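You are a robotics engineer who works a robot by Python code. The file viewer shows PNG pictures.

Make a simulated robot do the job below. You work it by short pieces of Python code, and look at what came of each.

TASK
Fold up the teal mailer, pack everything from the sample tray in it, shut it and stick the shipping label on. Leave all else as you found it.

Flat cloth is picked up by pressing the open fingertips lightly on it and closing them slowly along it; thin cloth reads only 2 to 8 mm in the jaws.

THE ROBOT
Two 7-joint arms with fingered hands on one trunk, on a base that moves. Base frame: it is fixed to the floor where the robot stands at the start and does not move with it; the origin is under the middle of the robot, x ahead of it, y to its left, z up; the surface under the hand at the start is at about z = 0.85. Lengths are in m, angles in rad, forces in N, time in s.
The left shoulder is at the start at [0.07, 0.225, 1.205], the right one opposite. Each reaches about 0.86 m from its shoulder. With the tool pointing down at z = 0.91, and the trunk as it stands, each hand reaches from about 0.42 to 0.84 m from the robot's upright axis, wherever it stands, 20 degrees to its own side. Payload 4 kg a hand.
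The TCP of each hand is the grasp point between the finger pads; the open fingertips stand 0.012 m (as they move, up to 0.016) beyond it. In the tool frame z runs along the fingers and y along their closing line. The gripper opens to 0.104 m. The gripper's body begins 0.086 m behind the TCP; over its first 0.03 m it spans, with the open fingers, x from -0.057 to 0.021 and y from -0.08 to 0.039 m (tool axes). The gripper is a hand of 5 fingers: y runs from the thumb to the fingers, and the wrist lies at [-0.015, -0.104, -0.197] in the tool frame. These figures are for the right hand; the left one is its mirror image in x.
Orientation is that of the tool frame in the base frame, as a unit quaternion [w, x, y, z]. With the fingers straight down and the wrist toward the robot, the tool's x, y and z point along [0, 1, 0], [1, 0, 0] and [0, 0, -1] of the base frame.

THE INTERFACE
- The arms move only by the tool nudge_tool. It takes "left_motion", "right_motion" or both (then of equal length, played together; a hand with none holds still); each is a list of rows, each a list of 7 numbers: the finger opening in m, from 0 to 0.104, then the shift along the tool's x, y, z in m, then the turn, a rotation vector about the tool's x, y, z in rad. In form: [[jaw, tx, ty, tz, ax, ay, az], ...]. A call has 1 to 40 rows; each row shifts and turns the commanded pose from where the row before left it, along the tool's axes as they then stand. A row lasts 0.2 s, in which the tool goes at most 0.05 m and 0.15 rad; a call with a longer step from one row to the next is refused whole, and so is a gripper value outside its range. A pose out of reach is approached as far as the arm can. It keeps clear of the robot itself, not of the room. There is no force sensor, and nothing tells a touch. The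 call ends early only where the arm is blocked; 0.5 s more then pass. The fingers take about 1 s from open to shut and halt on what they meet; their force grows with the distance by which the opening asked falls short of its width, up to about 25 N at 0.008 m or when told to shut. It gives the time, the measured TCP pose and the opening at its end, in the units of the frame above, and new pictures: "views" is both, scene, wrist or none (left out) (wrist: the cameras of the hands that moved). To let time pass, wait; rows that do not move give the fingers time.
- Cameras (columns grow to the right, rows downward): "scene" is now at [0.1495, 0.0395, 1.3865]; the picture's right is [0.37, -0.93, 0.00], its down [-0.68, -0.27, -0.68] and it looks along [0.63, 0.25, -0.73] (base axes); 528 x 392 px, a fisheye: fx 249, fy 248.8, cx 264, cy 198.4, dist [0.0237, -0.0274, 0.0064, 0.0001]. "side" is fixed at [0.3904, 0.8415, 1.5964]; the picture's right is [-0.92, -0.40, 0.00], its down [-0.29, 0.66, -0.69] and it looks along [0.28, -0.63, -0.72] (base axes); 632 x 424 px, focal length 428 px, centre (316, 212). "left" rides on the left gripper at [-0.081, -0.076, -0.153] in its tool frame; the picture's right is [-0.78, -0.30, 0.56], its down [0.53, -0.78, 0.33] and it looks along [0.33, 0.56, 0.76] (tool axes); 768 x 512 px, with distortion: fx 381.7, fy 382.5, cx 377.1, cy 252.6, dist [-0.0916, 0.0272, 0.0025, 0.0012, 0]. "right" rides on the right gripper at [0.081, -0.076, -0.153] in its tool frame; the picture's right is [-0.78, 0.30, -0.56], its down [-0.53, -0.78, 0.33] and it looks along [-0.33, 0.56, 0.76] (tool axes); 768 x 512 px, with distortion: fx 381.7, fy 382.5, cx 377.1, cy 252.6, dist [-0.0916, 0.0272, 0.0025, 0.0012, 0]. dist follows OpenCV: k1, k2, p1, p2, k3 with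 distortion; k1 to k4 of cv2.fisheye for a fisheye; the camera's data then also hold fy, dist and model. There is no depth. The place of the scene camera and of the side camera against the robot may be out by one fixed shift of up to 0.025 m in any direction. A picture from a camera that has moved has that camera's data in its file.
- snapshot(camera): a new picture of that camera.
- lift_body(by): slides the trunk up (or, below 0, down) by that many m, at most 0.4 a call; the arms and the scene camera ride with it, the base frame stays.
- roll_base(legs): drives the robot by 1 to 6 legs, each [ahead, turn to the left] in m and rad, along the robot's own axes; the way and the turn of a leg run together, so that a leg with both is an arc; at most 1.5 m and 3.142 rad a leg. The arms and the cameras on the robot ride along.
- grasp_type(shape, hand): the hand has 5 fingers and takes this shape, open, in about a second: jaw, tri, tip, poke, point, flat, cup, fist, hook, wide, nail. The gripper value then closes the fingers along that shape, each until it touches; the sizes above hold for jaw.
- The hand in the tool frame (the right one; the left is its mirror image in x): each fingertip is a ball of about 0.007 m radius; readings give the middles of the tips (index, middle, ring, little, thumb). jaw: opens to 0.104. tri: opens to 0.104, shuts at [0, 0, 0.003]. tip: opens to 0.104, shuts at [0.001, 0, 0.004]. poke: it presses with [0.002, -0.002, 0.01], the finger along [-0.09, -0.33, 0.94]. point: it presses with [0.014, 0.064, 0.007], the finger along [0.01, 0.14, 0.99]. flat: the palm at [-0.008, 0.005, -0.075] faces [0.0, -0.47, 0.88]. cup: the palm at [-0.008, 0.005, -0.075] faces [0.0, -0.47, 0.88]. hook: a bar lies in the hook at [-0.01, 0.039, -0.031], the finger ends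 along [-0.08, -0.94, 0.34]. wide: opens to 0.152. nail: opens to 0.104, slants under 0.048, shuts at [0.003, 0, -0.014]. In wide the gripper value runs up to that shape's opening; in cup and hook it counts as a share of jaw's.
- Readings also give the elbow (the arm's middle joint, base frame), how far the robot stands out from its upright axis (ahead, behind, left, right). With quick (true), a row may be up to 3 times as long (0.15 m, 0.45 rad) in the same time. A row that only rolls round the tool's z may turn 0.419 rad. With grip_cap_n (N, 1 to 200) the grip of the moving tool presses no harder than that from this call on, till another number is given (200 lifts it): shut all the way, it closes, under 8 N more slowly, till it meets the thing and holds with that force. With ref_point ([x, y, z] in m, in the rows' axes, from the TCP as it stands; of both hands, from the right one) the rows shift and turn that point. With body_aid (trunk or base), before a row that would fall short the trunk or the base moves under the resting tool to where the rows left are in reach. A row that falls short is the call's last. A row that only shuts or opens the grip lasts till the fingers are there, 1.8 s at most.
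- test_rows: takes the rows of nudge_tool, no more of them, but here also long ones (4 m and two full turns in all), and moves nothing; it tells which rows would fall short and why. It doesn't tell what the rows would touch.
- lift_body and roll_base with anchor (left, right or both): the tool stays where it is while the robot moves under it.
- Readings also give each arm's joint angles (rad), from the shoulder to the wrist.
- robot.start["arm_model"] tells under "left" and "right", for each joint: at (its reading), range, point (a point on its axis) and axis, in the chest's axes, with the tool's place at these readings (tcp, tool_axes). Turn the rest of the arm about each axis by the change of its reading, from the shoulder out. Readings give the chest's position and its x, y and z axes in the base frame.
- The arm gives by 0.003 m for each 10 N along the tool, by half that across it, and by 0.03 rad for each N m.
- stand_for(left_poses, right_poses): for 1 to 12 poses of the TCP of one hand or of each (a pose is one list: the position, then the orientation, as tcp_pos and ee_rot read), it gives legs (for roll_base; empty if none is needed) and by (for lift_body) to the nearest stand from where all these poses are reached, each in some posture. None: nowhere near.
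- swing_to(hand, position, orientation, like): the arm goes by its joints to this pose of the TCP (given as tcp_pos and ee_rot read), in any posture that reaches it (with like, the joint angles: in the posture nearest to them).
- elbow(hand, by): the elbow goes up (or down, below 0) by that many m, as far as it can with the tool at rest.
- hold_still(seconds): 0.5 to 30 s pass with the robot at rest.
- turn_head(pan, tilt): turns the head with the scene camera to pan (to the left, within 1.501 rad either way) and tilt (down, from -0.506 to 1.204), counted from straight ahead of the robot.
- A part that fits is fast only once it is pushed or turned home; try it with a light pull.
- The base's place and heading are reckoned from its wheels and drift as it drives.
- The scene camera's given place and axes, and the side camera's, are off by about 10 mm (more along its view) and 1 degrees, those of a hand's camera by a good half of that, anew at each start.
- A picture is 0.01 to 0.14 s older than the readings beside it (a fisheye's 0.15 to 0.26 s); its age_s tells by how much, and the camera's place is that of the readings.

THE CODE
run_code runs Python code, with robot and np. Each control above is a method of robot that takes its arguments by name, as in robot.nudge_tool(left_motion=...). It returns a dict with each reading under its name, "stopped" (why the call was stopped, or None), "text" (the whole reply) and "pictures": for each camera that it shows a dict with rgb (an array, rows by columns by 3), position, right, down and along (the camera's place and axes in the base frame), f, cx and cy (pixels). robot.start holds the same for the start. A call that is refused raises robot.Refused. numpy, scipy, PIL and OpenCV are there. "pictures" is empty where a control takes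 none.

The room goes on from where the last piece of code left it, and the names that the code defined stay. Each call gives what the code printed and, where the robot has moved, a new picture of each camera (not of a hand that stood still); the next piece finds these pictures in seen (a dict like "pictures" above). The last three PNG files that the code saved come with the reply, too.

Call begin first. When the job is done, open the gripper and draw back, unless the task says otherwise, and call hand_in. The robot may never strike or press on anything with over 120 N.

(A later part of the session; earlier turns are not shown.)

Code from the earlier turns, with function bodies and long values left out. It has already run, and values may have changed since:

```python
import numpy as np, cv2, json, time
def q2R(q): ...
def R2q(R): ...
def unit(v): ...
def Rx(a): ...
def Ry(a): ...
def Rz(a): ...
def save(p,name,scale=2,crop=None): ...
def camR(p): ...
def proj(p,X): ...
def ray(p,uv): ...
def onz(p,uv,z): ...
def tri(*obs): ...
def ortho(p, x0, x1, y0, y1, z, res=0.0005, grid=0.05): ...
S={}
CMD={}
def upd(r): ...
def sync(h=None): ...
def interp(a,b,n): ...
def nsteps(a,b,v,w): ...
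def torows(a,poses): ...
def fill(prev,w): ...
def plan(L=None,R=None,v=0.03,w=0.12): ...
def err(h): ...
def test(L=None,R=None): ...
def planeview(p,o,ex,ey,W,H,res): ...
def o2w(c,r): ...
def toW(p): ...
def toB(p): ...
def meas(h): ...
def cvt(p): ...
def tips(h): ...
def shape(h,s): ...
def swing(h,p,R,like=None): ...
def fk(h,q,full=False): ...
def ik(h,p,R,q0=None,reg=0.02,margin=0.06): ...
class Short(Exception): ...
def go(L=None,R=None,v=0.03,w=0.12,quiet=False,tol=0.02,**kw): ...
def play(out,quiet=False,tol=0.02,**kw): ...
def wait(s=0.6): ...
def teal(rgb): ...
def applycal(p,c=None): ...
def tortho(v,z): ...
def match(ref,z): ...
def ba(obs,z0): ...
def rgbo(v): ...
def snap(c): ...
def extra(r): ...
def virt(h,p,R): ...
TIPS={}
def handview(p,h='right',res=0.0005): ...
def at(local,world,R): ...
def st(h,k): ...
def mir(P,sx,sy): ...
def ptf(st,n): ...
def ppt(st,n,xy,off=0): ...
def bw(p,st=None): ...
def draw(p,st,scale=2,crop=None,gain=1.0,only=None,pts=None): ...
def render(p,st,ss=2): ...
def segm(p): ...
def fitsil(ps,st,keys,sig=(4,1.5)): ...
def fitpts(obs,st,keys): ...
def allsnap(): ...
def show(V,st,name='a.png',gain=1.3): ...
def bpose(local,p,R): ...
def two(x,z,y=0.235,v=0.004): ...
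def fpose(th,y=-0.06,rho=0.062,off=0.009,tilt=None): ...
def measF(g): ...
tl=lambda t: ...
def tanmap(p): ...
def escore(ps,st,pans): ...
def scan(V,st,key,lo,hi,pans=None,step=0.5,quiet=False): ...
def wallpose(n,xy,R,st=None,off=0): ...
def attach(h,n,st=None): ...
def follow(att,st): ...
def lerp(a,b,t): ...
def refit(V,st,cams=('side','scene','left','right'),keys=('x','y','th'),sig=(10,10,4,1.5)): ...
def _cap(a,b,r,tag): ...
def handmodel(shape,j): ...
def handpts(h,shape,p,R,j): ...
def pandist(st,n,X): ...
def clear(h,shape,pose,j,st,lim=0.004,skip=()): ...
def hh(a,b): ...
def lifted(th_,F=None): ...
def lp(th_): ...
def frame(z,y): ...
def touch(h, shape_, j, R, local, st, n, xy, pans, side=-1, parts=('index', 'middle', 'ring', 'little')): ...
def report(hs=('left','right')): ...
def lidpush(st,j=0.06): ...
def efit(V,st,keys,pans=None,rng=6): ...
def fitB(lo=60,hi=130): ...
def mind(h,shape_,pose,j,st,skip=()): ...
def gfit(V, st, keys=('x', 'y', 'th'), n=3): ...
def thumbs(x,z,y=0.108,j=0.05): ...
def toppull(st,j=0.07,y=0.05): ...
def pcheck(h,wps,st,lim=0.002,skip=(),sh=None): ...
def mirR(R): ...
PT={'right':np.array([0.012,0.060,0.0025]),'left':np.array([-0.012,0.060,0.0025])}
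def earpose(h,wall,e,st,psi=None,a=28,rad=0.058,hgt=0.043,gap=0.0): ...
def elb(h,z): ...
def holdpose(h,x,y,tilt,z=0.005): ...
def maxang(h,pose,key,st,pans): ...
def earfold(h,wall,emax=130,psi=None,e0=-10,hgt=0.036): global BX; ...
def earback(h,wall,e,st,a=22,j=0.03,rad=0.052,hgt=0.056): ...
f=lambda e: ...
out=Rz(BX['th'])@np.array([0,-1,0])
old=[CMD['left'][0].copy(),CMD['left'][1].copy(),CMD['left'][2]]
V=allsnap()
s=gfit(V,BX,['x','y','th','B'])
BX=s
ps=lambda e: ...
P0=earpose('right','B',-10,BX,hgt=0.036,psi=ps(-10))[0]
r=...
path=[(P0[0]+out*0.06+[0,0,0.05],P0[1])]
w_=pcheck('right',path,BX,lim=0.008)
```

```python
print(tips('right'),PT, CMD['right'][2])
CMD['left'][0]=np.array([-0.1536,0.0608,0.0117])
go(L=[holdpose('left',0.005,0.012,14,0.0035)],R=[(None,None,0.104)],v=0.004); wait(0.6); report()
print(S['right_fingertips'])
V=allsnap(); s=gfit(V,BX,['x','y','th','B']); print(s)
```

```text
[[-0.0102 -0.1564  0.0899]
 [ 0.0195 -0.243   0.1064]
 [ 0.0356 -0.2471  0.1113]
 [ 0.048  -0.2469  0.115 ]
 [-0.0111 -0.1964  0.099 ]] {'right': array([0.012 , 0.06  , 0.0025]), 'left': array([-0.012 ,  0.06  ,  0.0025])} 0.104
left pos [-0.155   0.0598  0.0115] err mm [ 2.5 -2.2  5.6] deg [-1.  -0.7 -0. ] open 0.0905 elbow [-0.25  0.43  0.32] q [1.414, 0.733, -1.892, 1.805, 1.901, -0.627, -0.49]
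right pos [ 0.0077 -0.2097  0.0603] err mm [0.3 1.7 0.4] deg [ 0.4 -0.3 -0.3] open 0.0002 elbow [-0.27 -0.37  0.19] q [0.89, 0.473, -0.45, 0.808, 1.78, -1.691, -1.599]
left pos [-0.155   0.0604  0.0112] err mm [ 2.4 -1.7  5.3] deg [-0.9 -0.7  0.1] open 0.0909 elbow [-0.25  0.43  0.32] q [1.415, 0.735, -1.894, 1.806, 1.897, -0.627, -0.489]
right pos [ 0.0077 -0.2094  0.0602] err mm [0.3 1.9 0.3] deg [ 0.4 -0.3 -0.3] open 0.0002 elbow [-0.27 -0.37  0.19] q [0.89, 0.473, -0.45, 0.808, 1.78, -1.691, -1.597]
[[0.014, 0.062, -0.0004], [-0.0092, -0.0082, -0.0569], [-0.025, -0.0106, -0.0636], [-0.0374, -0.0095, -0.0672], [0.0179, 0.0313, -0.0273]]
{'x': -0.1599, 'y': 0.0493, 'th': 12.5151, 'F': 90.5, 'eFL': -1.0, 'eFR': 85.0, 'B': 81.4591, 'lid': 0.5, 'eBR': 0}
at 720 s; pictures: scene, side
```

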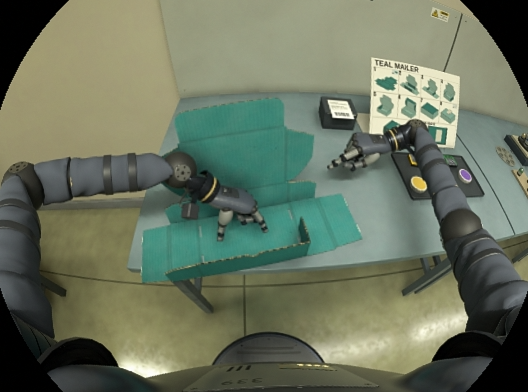

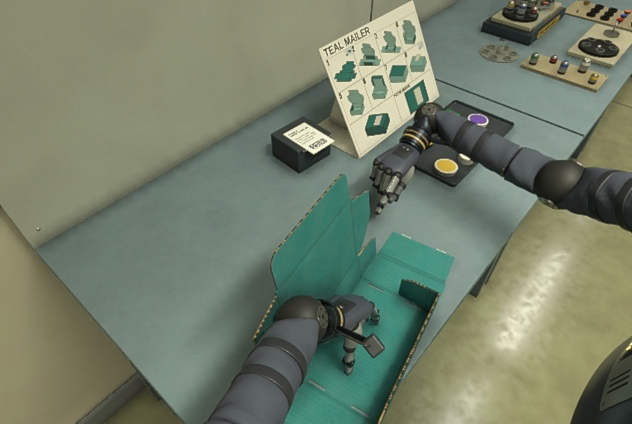

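```python
BX=s
print(TIPS.get('point') if isinstance(TIPS,dict) else TIPS)
V=earfold('right','B',emax=120,psi=ps); print(BX); show(V,BX)
```

```text
None
{}
scan eBR 46.5 score 0.197 median 0.036
{'x': -0.1622, 'y': 0.048, 'th': 12.8589}
right pos [-0.102  -0.096   0.0207] err mm [ 0.6  0.2 -0.1] deg [ 0.4 -0.1 -0.1] open 0.0957 elbow [-0.39 -0.38  0.1 ] q [0.384, 0.522, -0.412, 1.602, 1.667, -1.267, -1.208]
scan eBR 120.5 score 0.274 median 0.059
{'x': -0.1612, 'y': 0.0488, 'th': 12.7316}
scan eBR 91.5 score 0.233 median 0.057
{'x': -0.1613, 'y': 0.0488, 'th': 12.7047, 'F': 90.5, 'eFL': -1.0, 'eFR': 85.0, 'B': 81.4591, 'lid': 0.5, 'eBR': 91.5}
at 740 s; pictures: scene, right, side, b.png, a.png
```

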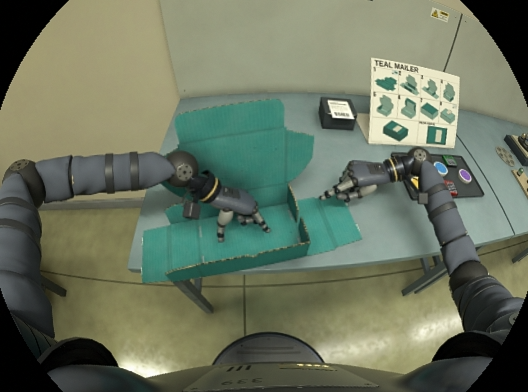

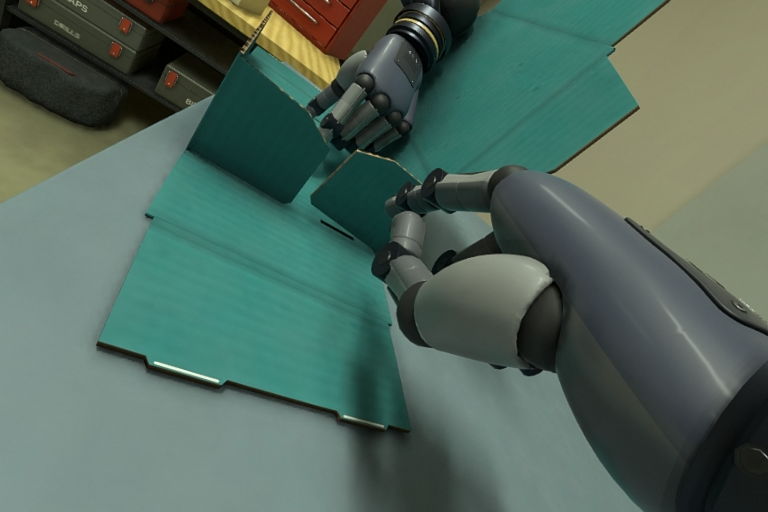

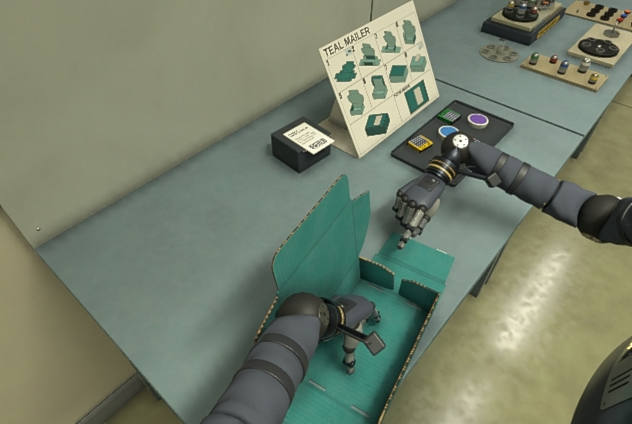

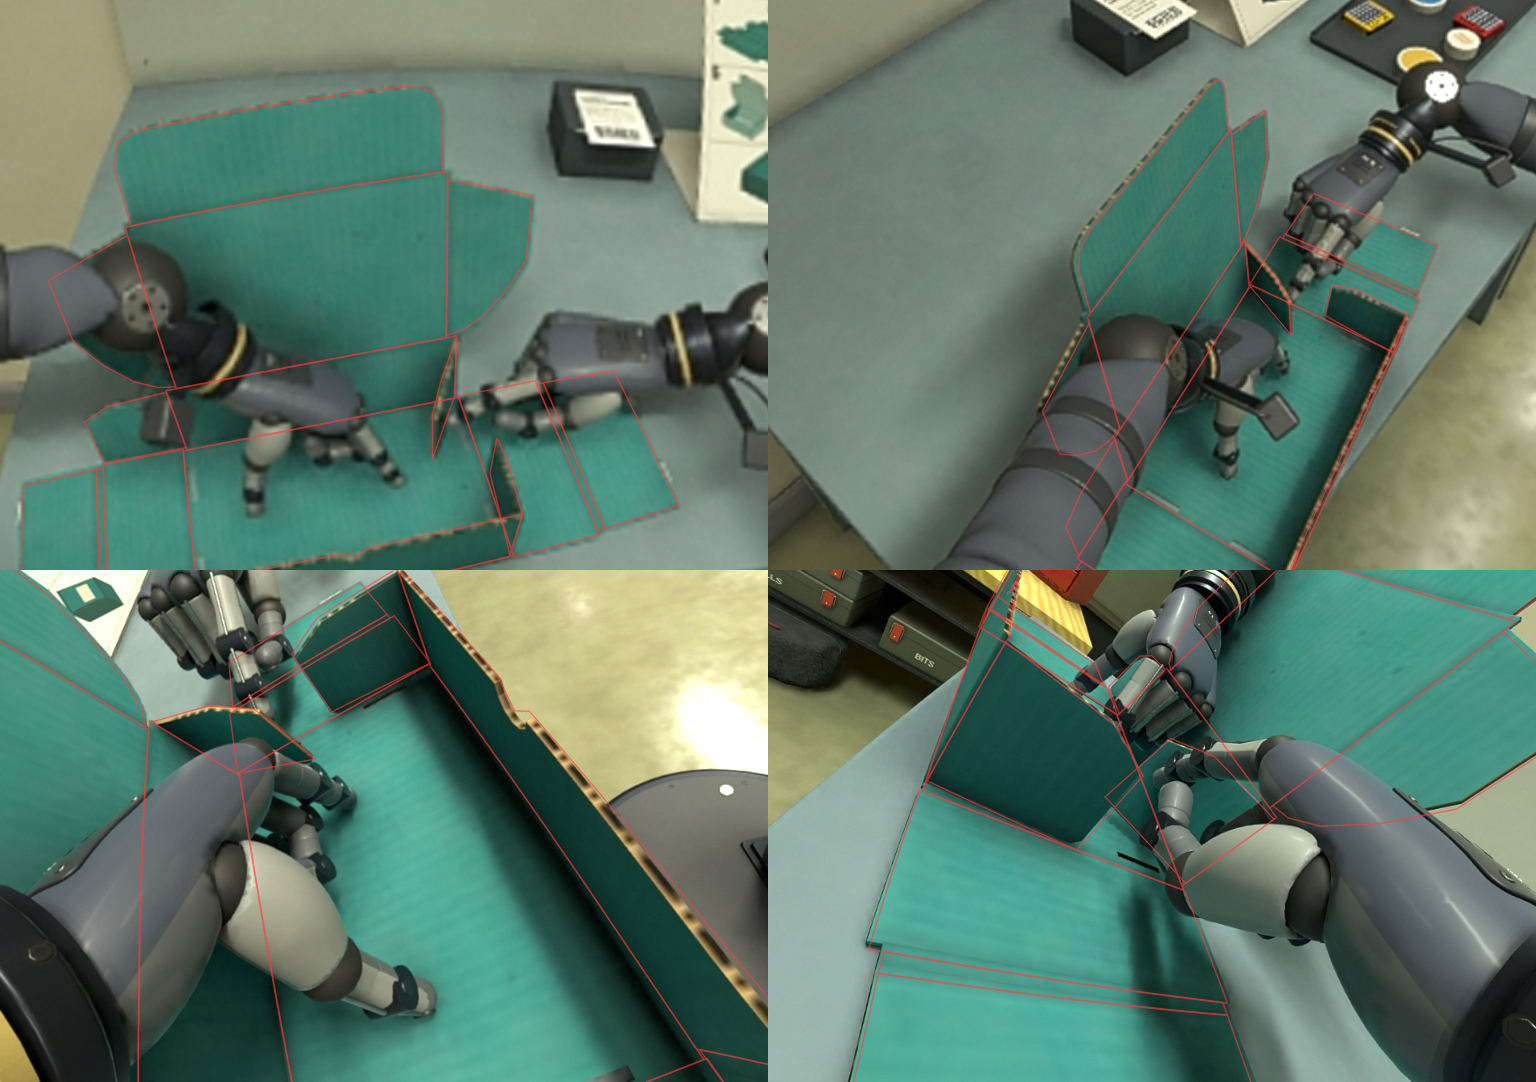

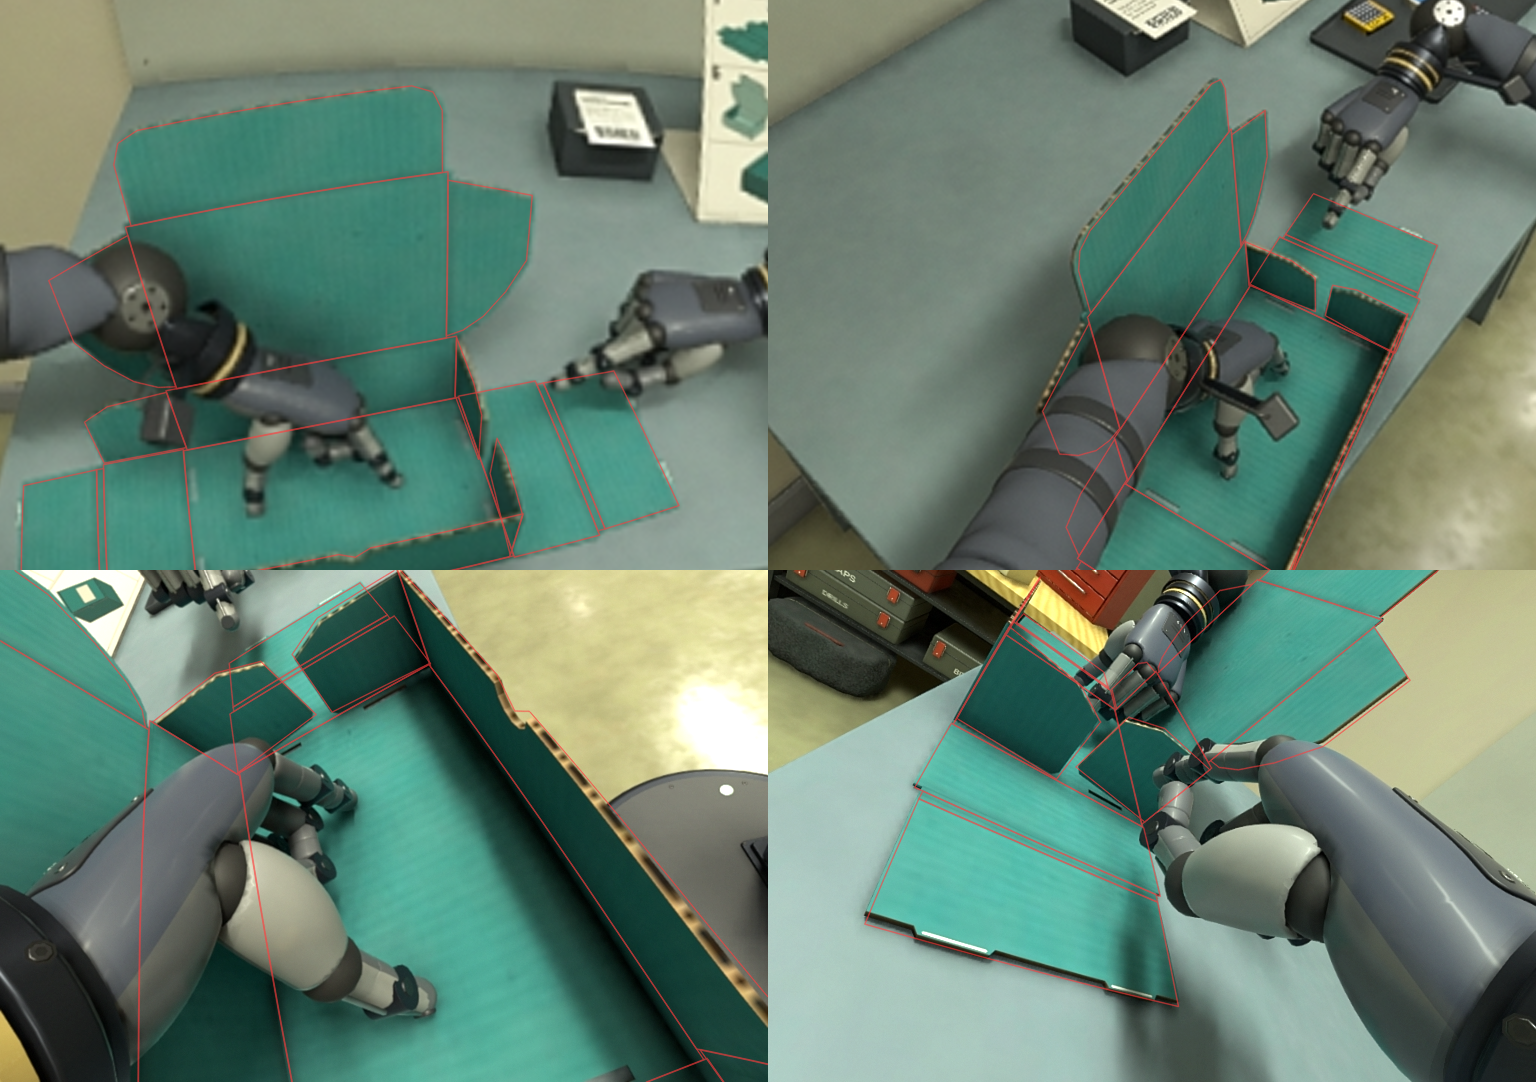

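```python
go(L=[holdpose('left',0.005,0.012,t,0.0035) for t in (8,2)],w=0.05,quiet=True)
p=CMD['left'][0]
path=[(p+[0,0,0.03],None),(p+[-0.01,0,0.11],None),(p+[-0.06,0.2,0.11],None)]
BX['B']=87
w_=pcheck('left',path,BX,skip=('base',)); print(w_)
go(L=path[:1],v=0.01,R=[(CMD['right'][0]+[0,-0.01,0.03],None)],quiet=True)
go(L=path[1:],R=[(CMD['right'][0]+[-0.02,0,0.08],None)])
shape('right','tip'); shape('left','point')
V=allsnap(); BX=gfit(V,BX,['x','y','th','B']); 
for k,lo,hi in (('F',75,105),('eFR',70,110),('eBR',70,110)): scan(V,BX,k,lo,hi)
print(BX); show(V,BX)
for y in (-0.012,0,0.012):
  for (x,t) in [(0.005,0),(0.005,14),(-0.04,-2),(-0.04,-18)]:
    P=holdpose('right',x,y,t,0.0035)
    r=ik('right',*P)
    print(y,x,t,clear('right','tip',P,0.09,BX,0.006,skip=('base',)),np.round(r[0],2),round(r[1],4))
for wall,ps_ in (('F',None),('B',ps)):
  for e in (-10,60,120):
    P,s2=earpose('left',wall,e,dict(BX,**{wall:81}),hgt=0.036,psi=None if ps_ is None else ps_(e))
    r=ik('left',*P)
    print(wall,e,P[0],np.round(r[0],2),round(r[1],4),round(r[2],1))
```

```text
{}
left pos [-0.2191  0.2611  0.1146] err mm [-0.1 -0.6 -1.4] deg [-0.3 -0.3 -0.4] open 0.094 elbow [-0.46  0.56  0.36] q [1.689, 1.506, -1.878, 2.203, 1.957, -0.941, -0.826]
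right pos [-0.0996 -0.1917  0.1514] err mm [-1.5  1.6  0.5] deg [ 0.4 -0.2 -0.5] open 0.0 elbow [-0.36 -0.44  0.16] q [0.578, 0.723, -0.286, 1.632, 1.93, -1.541, -1.096]
scan F 90.0 score 0.538 median 0.027
scan eFR 83.5 score 0.171 median 0.097
scan eBR 88.0 score 0.271 median 0.096
{'x': -0.1604, 'y': 0.0501, 'th': 12.5024, 'F': 90.0, 'eFL': -1.0, 'eFR': 83.5, 'B': 81.8665, 'lid': 0.5, 'eBR': 88.0}
-0.012 0.005 0 ['index-table 4', 'indextip-table -5', 'thumbtip-table -5'] [ 0.67  0.25 -0.87  1.67  1.16 -1.46 -0.8 ] 0.0
-0.012 0.005 14 ['flange-lid 3', 'wrist-lid -10', 'flange-dR 4', 'wrist-dR -10', 'index-table 5', 'indextip-table -4', 'thumbtip-table -5'] [ 0.77  0.18 -0.89  1.44  1.34 -1.56 -0.78] 0.0
-0.012 -0.04 -2 ['index-table 4', 'indextip-table -5', 'thumbtip-table -5'] [ 0.56  0.3  -0.86  1.87  1.09 -1.47 -0.74] 0.0
-0.012 -0.04 -18 ['index-F -2', 'palm-F -4', 'thenar-F -3', 'index-table 3', 'indextip-table -6', 'thumbtip-table -5'] [ 0.41  0.34 -0.84  2.06  0.84 -1.36 -0.84] 0.0
0 0.005 0 ['index-table 4', 'indextip-table -5', 'thumbtip-table -5'] [ 0.68  0.22 -0.89  1.66  1.15 -1.45 -0.79] 0.0
0 0.005 14 ['flange-lid 3', 'wrist-lid -10', 'wrist-dR -10', 'index-table 5', 'indextip-table -4', 'thumbtip-table -5'] [ 0.77  0.16 -0.9   1.43  1.33 -1.55 -0.77] 0.0
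0 -0.04 -2 ['index-table 4', 'indextip-table -5', 'thumbtip-table -5'] [ 0.57  0.28 -0.88  1.86  1.07 -1.47 -0.72] 0.0
0 -0.04 -18 ['index-F -2', 'palm-F -4', 'thenar-F -3', 'index-table 3', 'indextip-table -6', 'thumbtip-table -5'] [ 0.42  0.31 -0.86  2.05  0.81 -1.36 -0.82] 0.0
0.012 0.005 0 ['index-table 4', 'indextip-table -5', 'thumbtip-table -5'] [ 0.68  0.19 -0.9   1.65  1.13 -1.45 -0.77] 0.0
0.012 0.005 14 ['flange-lid 3', 'wrist-lid -10', 'wrist-dR -6', 'index-table 5', 'indextip-table -4', 'thumbtip-table -5'] [ 0.77  0.13 -0.91  1.42  1.31 -1.54 -0.75] 0.0
0.012 -0.04 -2 ['index-table 4', 'indextip-table -5', 'thumbtip-table -5'] [ 0.57  0.25 -0.9   1.85  1.05 -1.46 -0.7 ] 0.0
0.012 -0.04 -18 ['index-F -2', 'palm-F -4', 'thenar-F -3', 'index-table 3', 'indextip-table -6', 'thumbtip-table -5'] [ 0.42  0.29 -0.88  2.03  0.79 -1.36 -0.8 ] 0.0
F -10 [-0.3198  0.2504  0.0096] [ 1.58  1.93 -2.51  2.29  2.8  -0.34 -2.14] 0.008 2.5
F 60 [-0.2423  0.2491  0.0197] [ 1.77  1.63 -2.51  2.11  2.8  -0.47 -1.97] 0.0075 2.9
F 120 [-0.2029  0.1946  0.0212] [ 1.07  1.3  -1.7   1.89  2.71 -0.71 -1.88] 0.0 0.0
B -10 [-0.1054  0.2985  0.0096] [ 0.85  1.28 -1.38  1.53  2.8  -0.81 -1.87] 0.0 0.0
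B 60 [-0.1637  0.2664  0.0197] [ 0.67  1.41 -1.27  1.81  2.8  -0.65 -1.89] 0.0001 0.1
B 120 [-0.1679  0.2061  0.0212] [ 0.68  1.38 -1.34  2.03  2.8  -0.28 -1.84] 0.0001 0.1
at 751 s; pictures: scene, right, left, side, a.png
```

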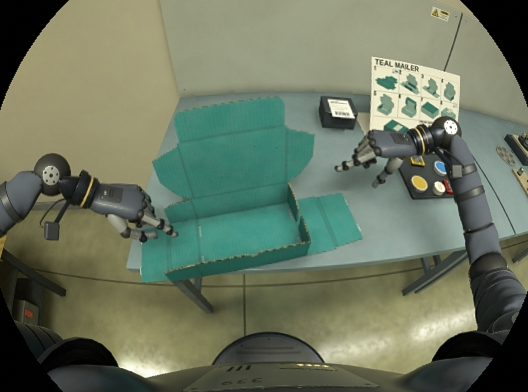

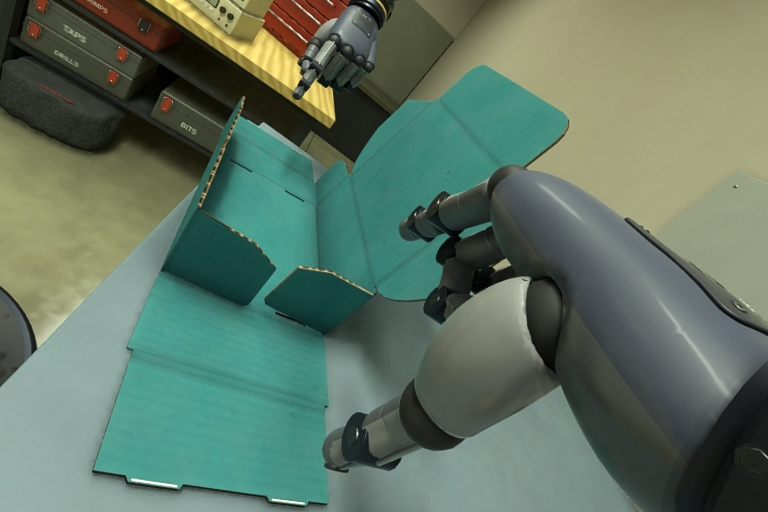

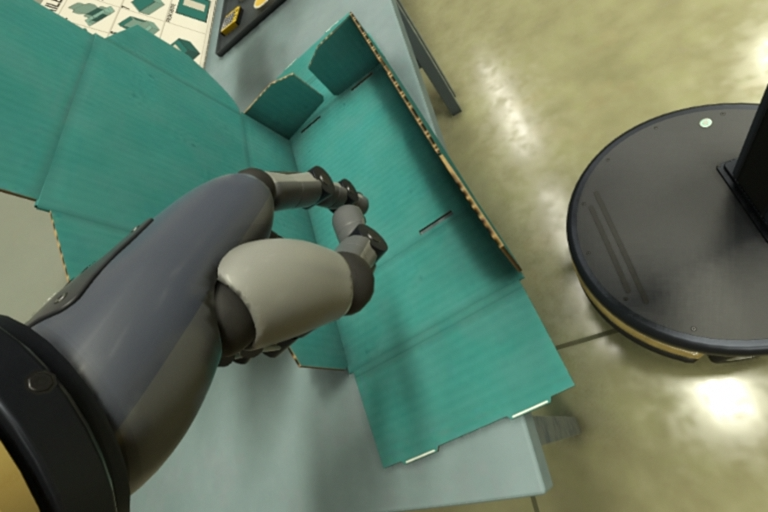

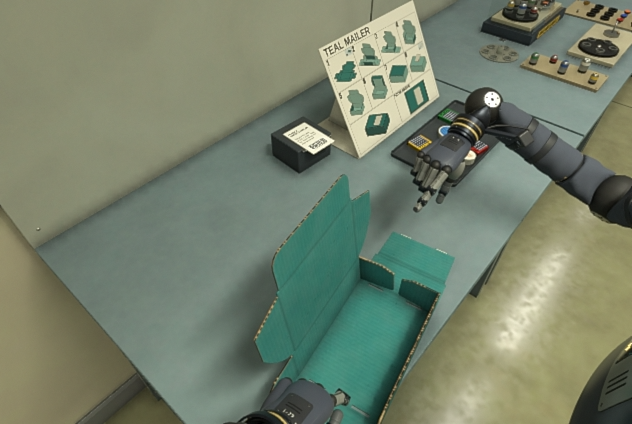

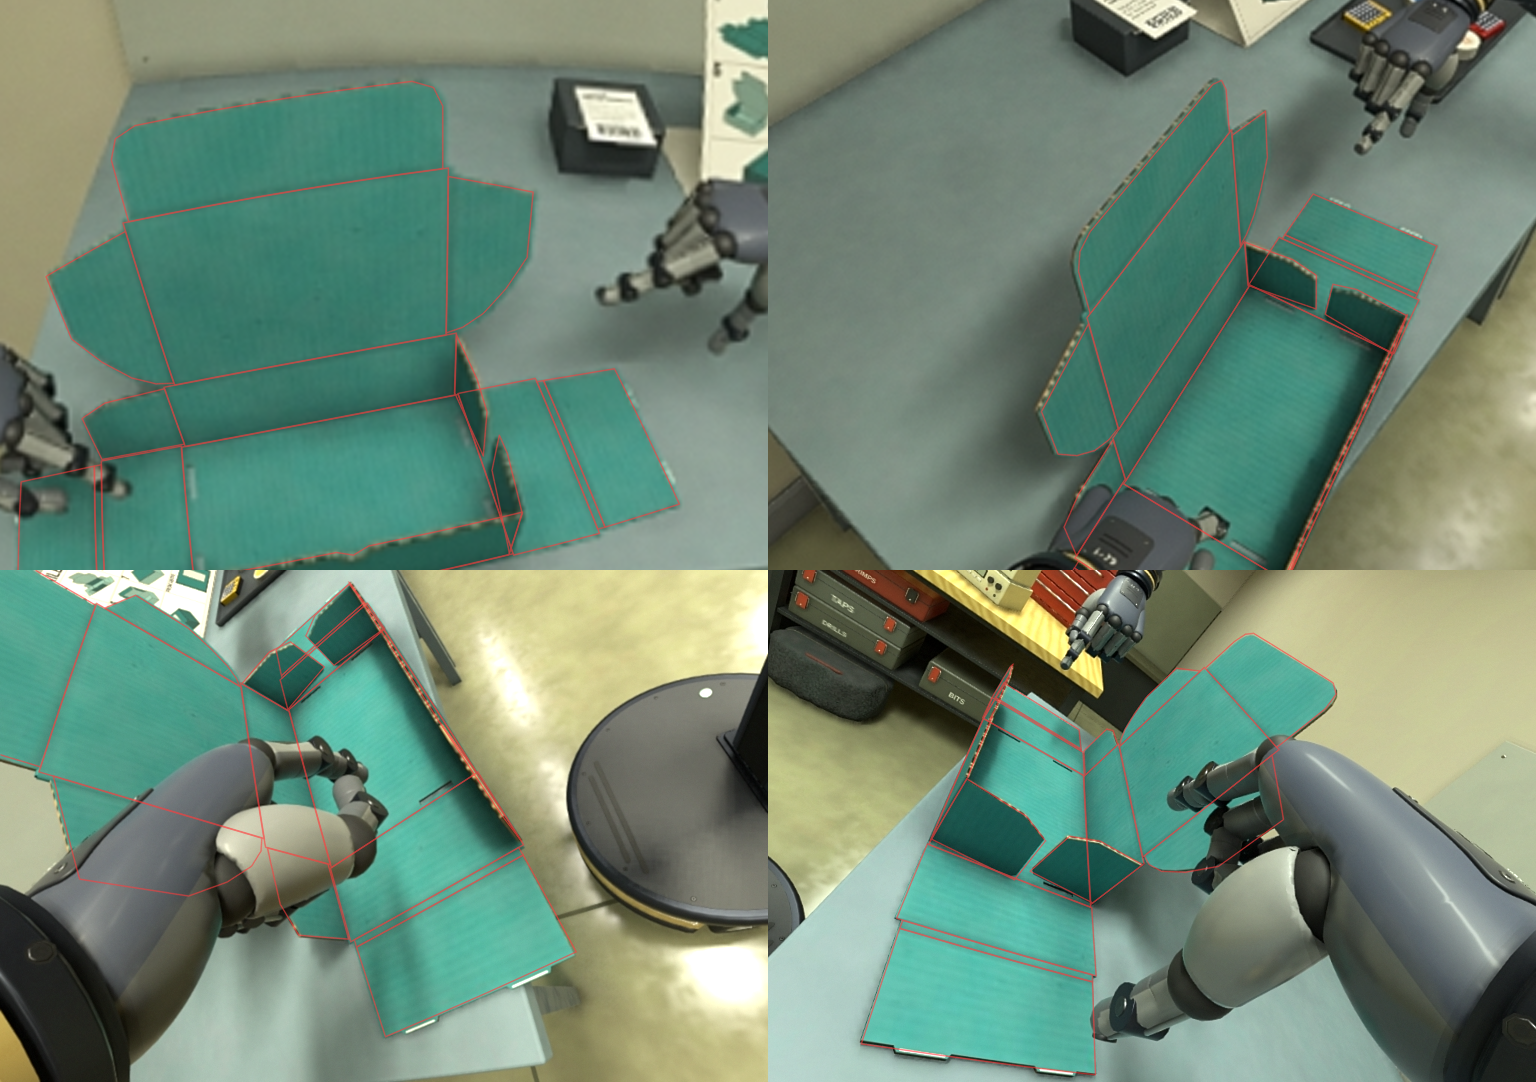

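```python
q0=np.array([0.3,0.8,-0.35,1.8,1.9,-1.2,-1.2])
psB=lambda e:np.interp(e,[0,60,130],[10,0,-18])
for wall,ps_ in (('F',None),('B',psB)):
  for e in (-10,60,120):
    P,s2=earpose('left',wall,e,dict(BX,**{wall:81}),hgt=0.036,psi=None if ps_ is None else ps_(e))
    r=ik('left',P[0],P[1],q0)
    print(wall,e,P[0],np.round(r[0],2),round(r[1],4),round(r[2],1))
r=ik('left',CMD['left'][0],CMD['left'][1],q0); print(r)
print([ (j['range']) for j in robot.start['arm_model']['left']['joints']] if 'joints' in robot.start['arm_model']['left'] else robot.start['arm_model']['left'].keys())
```

```text
F -10 [-0.3198  0.2504  0.0096] [ 1.58  1.93 -2.51  2.29  2.8  -0.34 -2.14] 0.008 2.5
F 60 [-0.2423  0.2491  0.0197] [-0.5   0.71  0.31  2.07  1.82 -1.15 -1.27] 0.0 0.0
F 120 [-0.2029  0.1946  0.0212] [-0.02  0.91 -0.22  1.89  1.96 -1.17 -1.35] 0.0 0.0
B -10 [-0.088   0.2982  0.0096] [ 0.45  0.8  -0.33  1.21  1.99 -1.55 -1.6 ] 0.0 0.0
B 60 [-0.156   0.2669  0.0197] [-0.01  0.92 -0.1   1.7   2.02 -1.22 -1.41] 0.0 0.0
B 120 [-0.1669  0.2064  0.0212] [-0.22  0.85 -0.05  2.01  1.73 -0.85 -1.06] 0.0 0.0
(array([ 0.157 ,  1.3164, -0.1939,  2.2004,  1.7887, -1.2124, -0.7204]), np.float64(2.030391577926326e-05), np.float64(0.0077318032204635925))
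dict_keys(['at', 'range', 'point', 'axis', 'slides', 'tcp', 'tool_axes'])
at 751 s; pictures: none, as the robot has not moved
```

```python
print(robot.start['arm_model']['left']['range'])
for psi in (-22,-10,0,10):
    P,s2=earpose('left','F',-10,dict(BX,F=81),hgt=0.036,psi=psi)
    for q_ in ([-0.5,0.71,0.31,2.07,1.82,-1.15,-1.27],[-0.2,0.9,0.0,2.2,1.9,-1.2,-1.2]):
        r=ik('left',P[0],P[1],np.array(q_))
        print(psi,P[0],np.round(r[0],2),round(r[1],4),round(r[2],1),clear('left','point',P,0.096,dict(BX,F=81),0.004))
```

```text
[[-1.15192, 2.96706], [-0.40143, 2.56563], [-2.56563, 2.56563], [0.03491, 2.51327], [-2.86234, 2.86234], [-2.00713, 2.00713], [-3.00197, 3.00197]]
-22 [-0.3198  0.2504  0.0096] [-0.87  0.46  0.52  2.26  1.76 -1.06 -1.35] 0.0 0.0 []
-22 [-0.3198  0.2504  0.0096] [-0.88  0.48  0.51  2.26  1.77 -1.03 -1.35] 0.0 0.0 []
-10 [-0.3087  0.2536  0.0096] [-0.74  0.6   0.46  2.16  1.84 -1.19 -1.4 ] 0.0 0.0 []
-10 [-0.3087  0.2536  0.0096] [-0.76  0.63  0.45  2.16  1.86 -1.17 -1.41] 0.0 0.0 []
0 [-0.2991  0.2544  0.0096] [-0.61  0.71  0.37  2.07  1.9  -1.3  -1.45] 0.0 0.0 []
0 [-0.2991  0.2544  0.0096] [-0.63  0.74  0.36  2.07  1.93 -1.26 -1.46] 0.0 0.0 []
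10 [-0.2894  0.2536  0.0096] [-0.46  0.79  0.25  1.98  1.94 -1.41 -1.49] 0.0 0.0 ['index-eFL 0']
10 [-0.2894  0.2536  0.0096] [-0.48  0.85  0.22  1.98  1.99 -1.35 -1.52] 0.0 0.0 ['index-eFL 0']
at 751 s; pictures: none, as the robot has not moved
```

```python
P0=earpose('left','B',-10,BX,hgt=0.036,psi=10)[0]
pf=np.array([-0.22,0.40,0.24])
go(L=[(CMD['left'][0]+[0,0.05,0.08],None),(pf,None)],quiet=True)
r=ik('left',pf,P0[1],np.array([0.3,1.0,-0.3,1.8,1.9,-1.3,-1.2])); print(r)
swing('left',pf,P0[1],like=list(r[0])); report()
Ph=holdpose('right',0.005,-0.004,0,0.0035)
path=[(Ph[0]+[0,0,0.13],Ph[1],0.104),(Ph[0]+[0,0,0.02],Ph[1])]
w_=pcheck('right',path,BX,lim=0.005); print(w_); assert not w_
go(R=path,quiet=True); go(R=[Ph],v=0.008,quiet=True)
go(R=[holdpose('right',0.005,-0.004,t,0.0035) for t in (5,9,12)],w=0.05); wait()
V=allsnap(); BX=gfit(V,BX,['x','y','th','B']); print(BX); show(V,BX)
```

```text
(array([ 0.0756,  1.0955,  0.4832,  1.6468,  2.3011, -1.8812, -1.1108]), np.float64(2.582603969491399e-05), np.float64(0.00429627658134276))
left pos [-0.2182  0.4005  0.2394] err mm [ 1.8  0.5 -0.6] deg [ 0.1 -0.1 -0. ] open 0.0 elbow [-0.5   0.54  0.25] q [-0.112, 1.241, 0.499, 1.642, 2.416, -1.765, -1.236]
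left pos [-0.2182  0.4005  0.2394] err mm [ 1.8  0.5 -0.6] deg [ 0.1 -0.1 -0. ] open 0.0 elbow [-0.5   0.54  0.25] q [-0.112, 1.241, 0.499, 1.642, 2.416, -1.765, -1.236]
right pos [-0.0994 -0.1916  0.1511] err mm [-1.3  1.7  0.2] deg [ 0.4 -0.2 -0.5] open 0.0964 elbow [-0.36 -0.44  0.16] q [0.592, 0.726, -0.286, 1.637, 1.937, -1.545, -1.08]
{}
right pos [-0.154   0.0492  0.0102] err mm [0.2 1.9 4.3] deg [-0.2 -0.5  0. ] open 0.0879 elbow [-0.27 -0.28  0.14] q [0.82, 0.206, -0.972, 1.487, 1.372, -1.496, -0.733]
{'x': -0.1593, 'y': 0.0509, 'th': 12.5183, 'F': 90.0, 'eFL': -1.0, 'eFR': 83.5, 'B': 82.1111, 'lid': 0.5, 'eBR': 88.0}
at 766 s; pictures: scene, right, left, side, a.png
```

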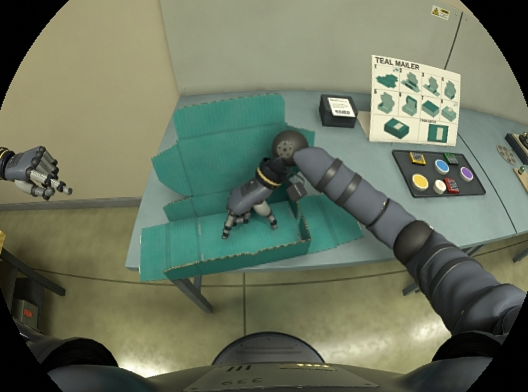

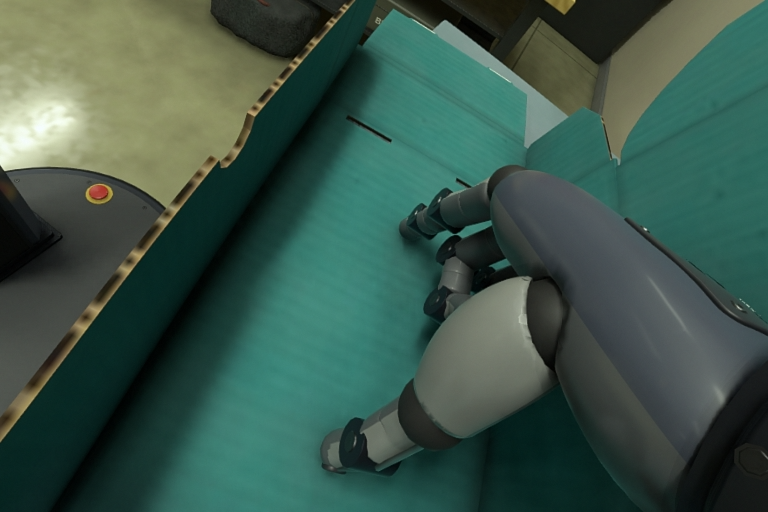

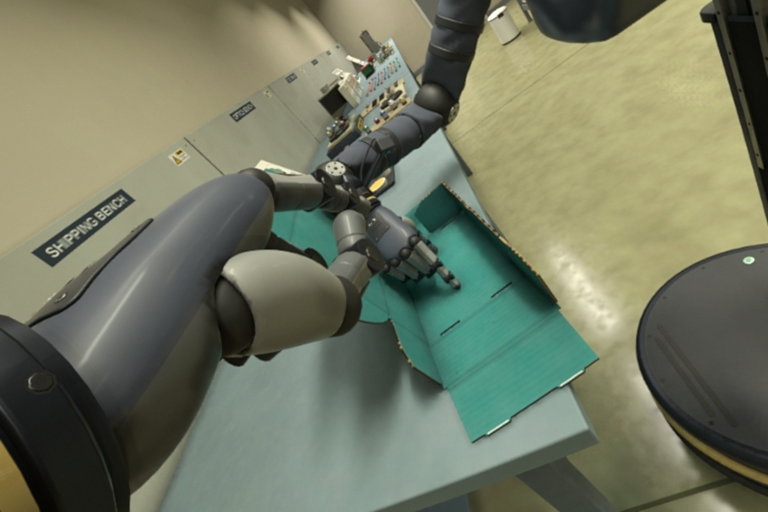

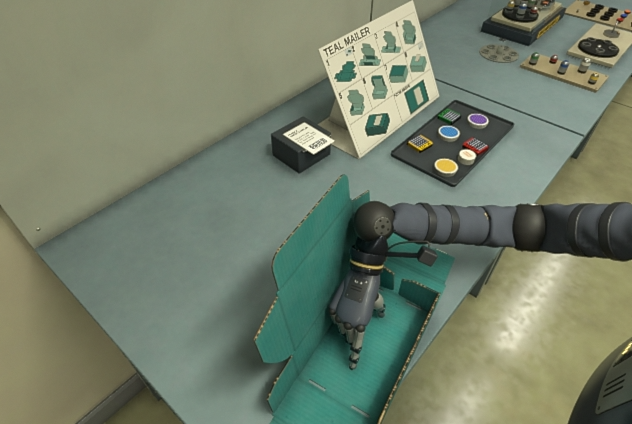

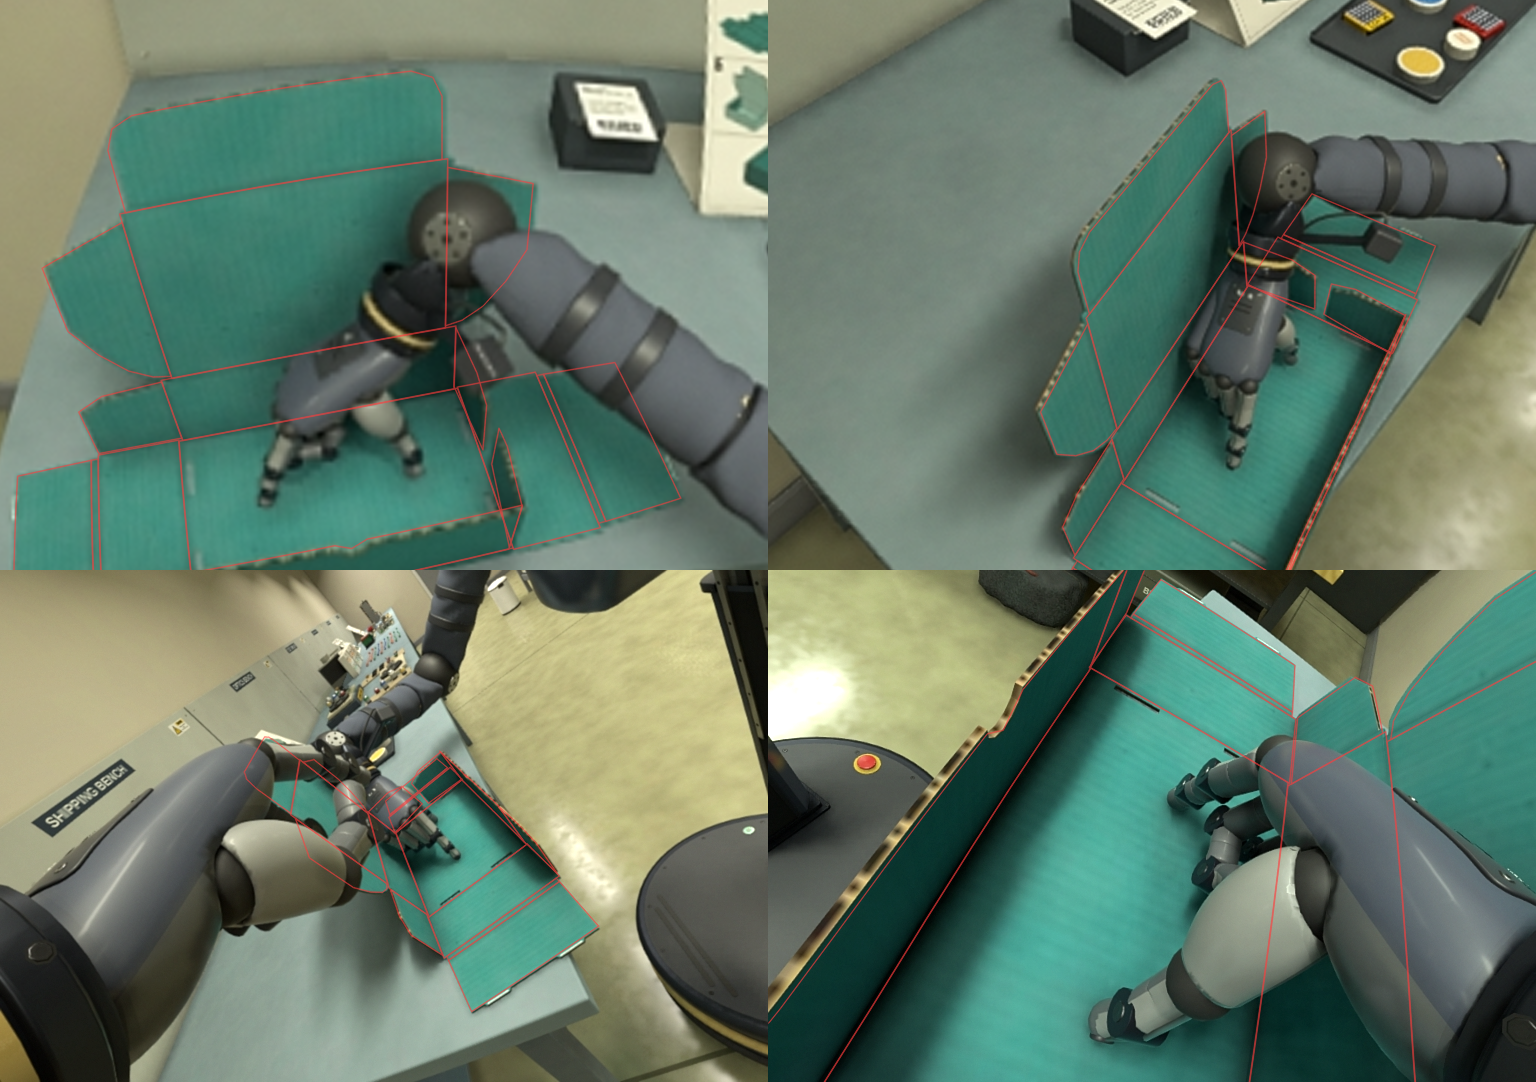

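```python
psB=lambda e:np.interp(e,[0,60,130],[5,-3,-18])
outL=Rz(BX['th'])@np.array([0,1,0])
BX['eBL']=0
P0=earpose('left','B',-10,BX,hgt=0.036,psi=psB(-10))[0]
path=[(P0[0]+outL*0.09+[0,0,0.15],P0[1]),(P0[0]+outL*0.06+[0,0,0.05],P0[1])]
w_=pcheck('left',path,BX,lim=0.008); print(w_); assert not w_
go(L=path)
V=earfold('left','B',emax=119,psi=psB); print(BX); show(V,BX)
```

```text
{}
left pos [-0.1046  0.3552  0.062 ] err mm [ 0.9 -2.9  1.9] deg [-0.1  0.2 -0.1] open 0.0 elbow [-0.42  0.5   0.18] q [0.37, 0.983, -0.236, 1.3, 2.131, -1.541, -1.527]
{}
scan eBL 41.0 score 0.210 median 0.029
{'x': -0.1642, 'y': 0.0469, 'th': 13.4605}
left pos [-0.1747  0.204   0.0204] err mm [0.2 0.3 0.1] deg [-0.1  0.   0.1] open 0.0956 elbow [-0.53  0.51  0.19] q [-0.234, 1.035, -0.162, 2.061, 1.847, -0.634, -1.079]
scan eBL 122.0 score 0.215 median 0.048
{'x': -0.1633, 'y': 0.0483, 'th': 13.1739}
scan eBL 83.5 score 0.170 median 0.041
{'x': -0.1622, 'y': 0.0483, 'th': 12.8775, 'F': 90.0, 'eFL': -1.0, 'eFR': 83.5, 'B': 82.1111, 'lid': 0.5, 'eBR': 88.0, 'eBL': 83.5}
at 789 s; pictures: scene, left, side, b.png, a.png
```

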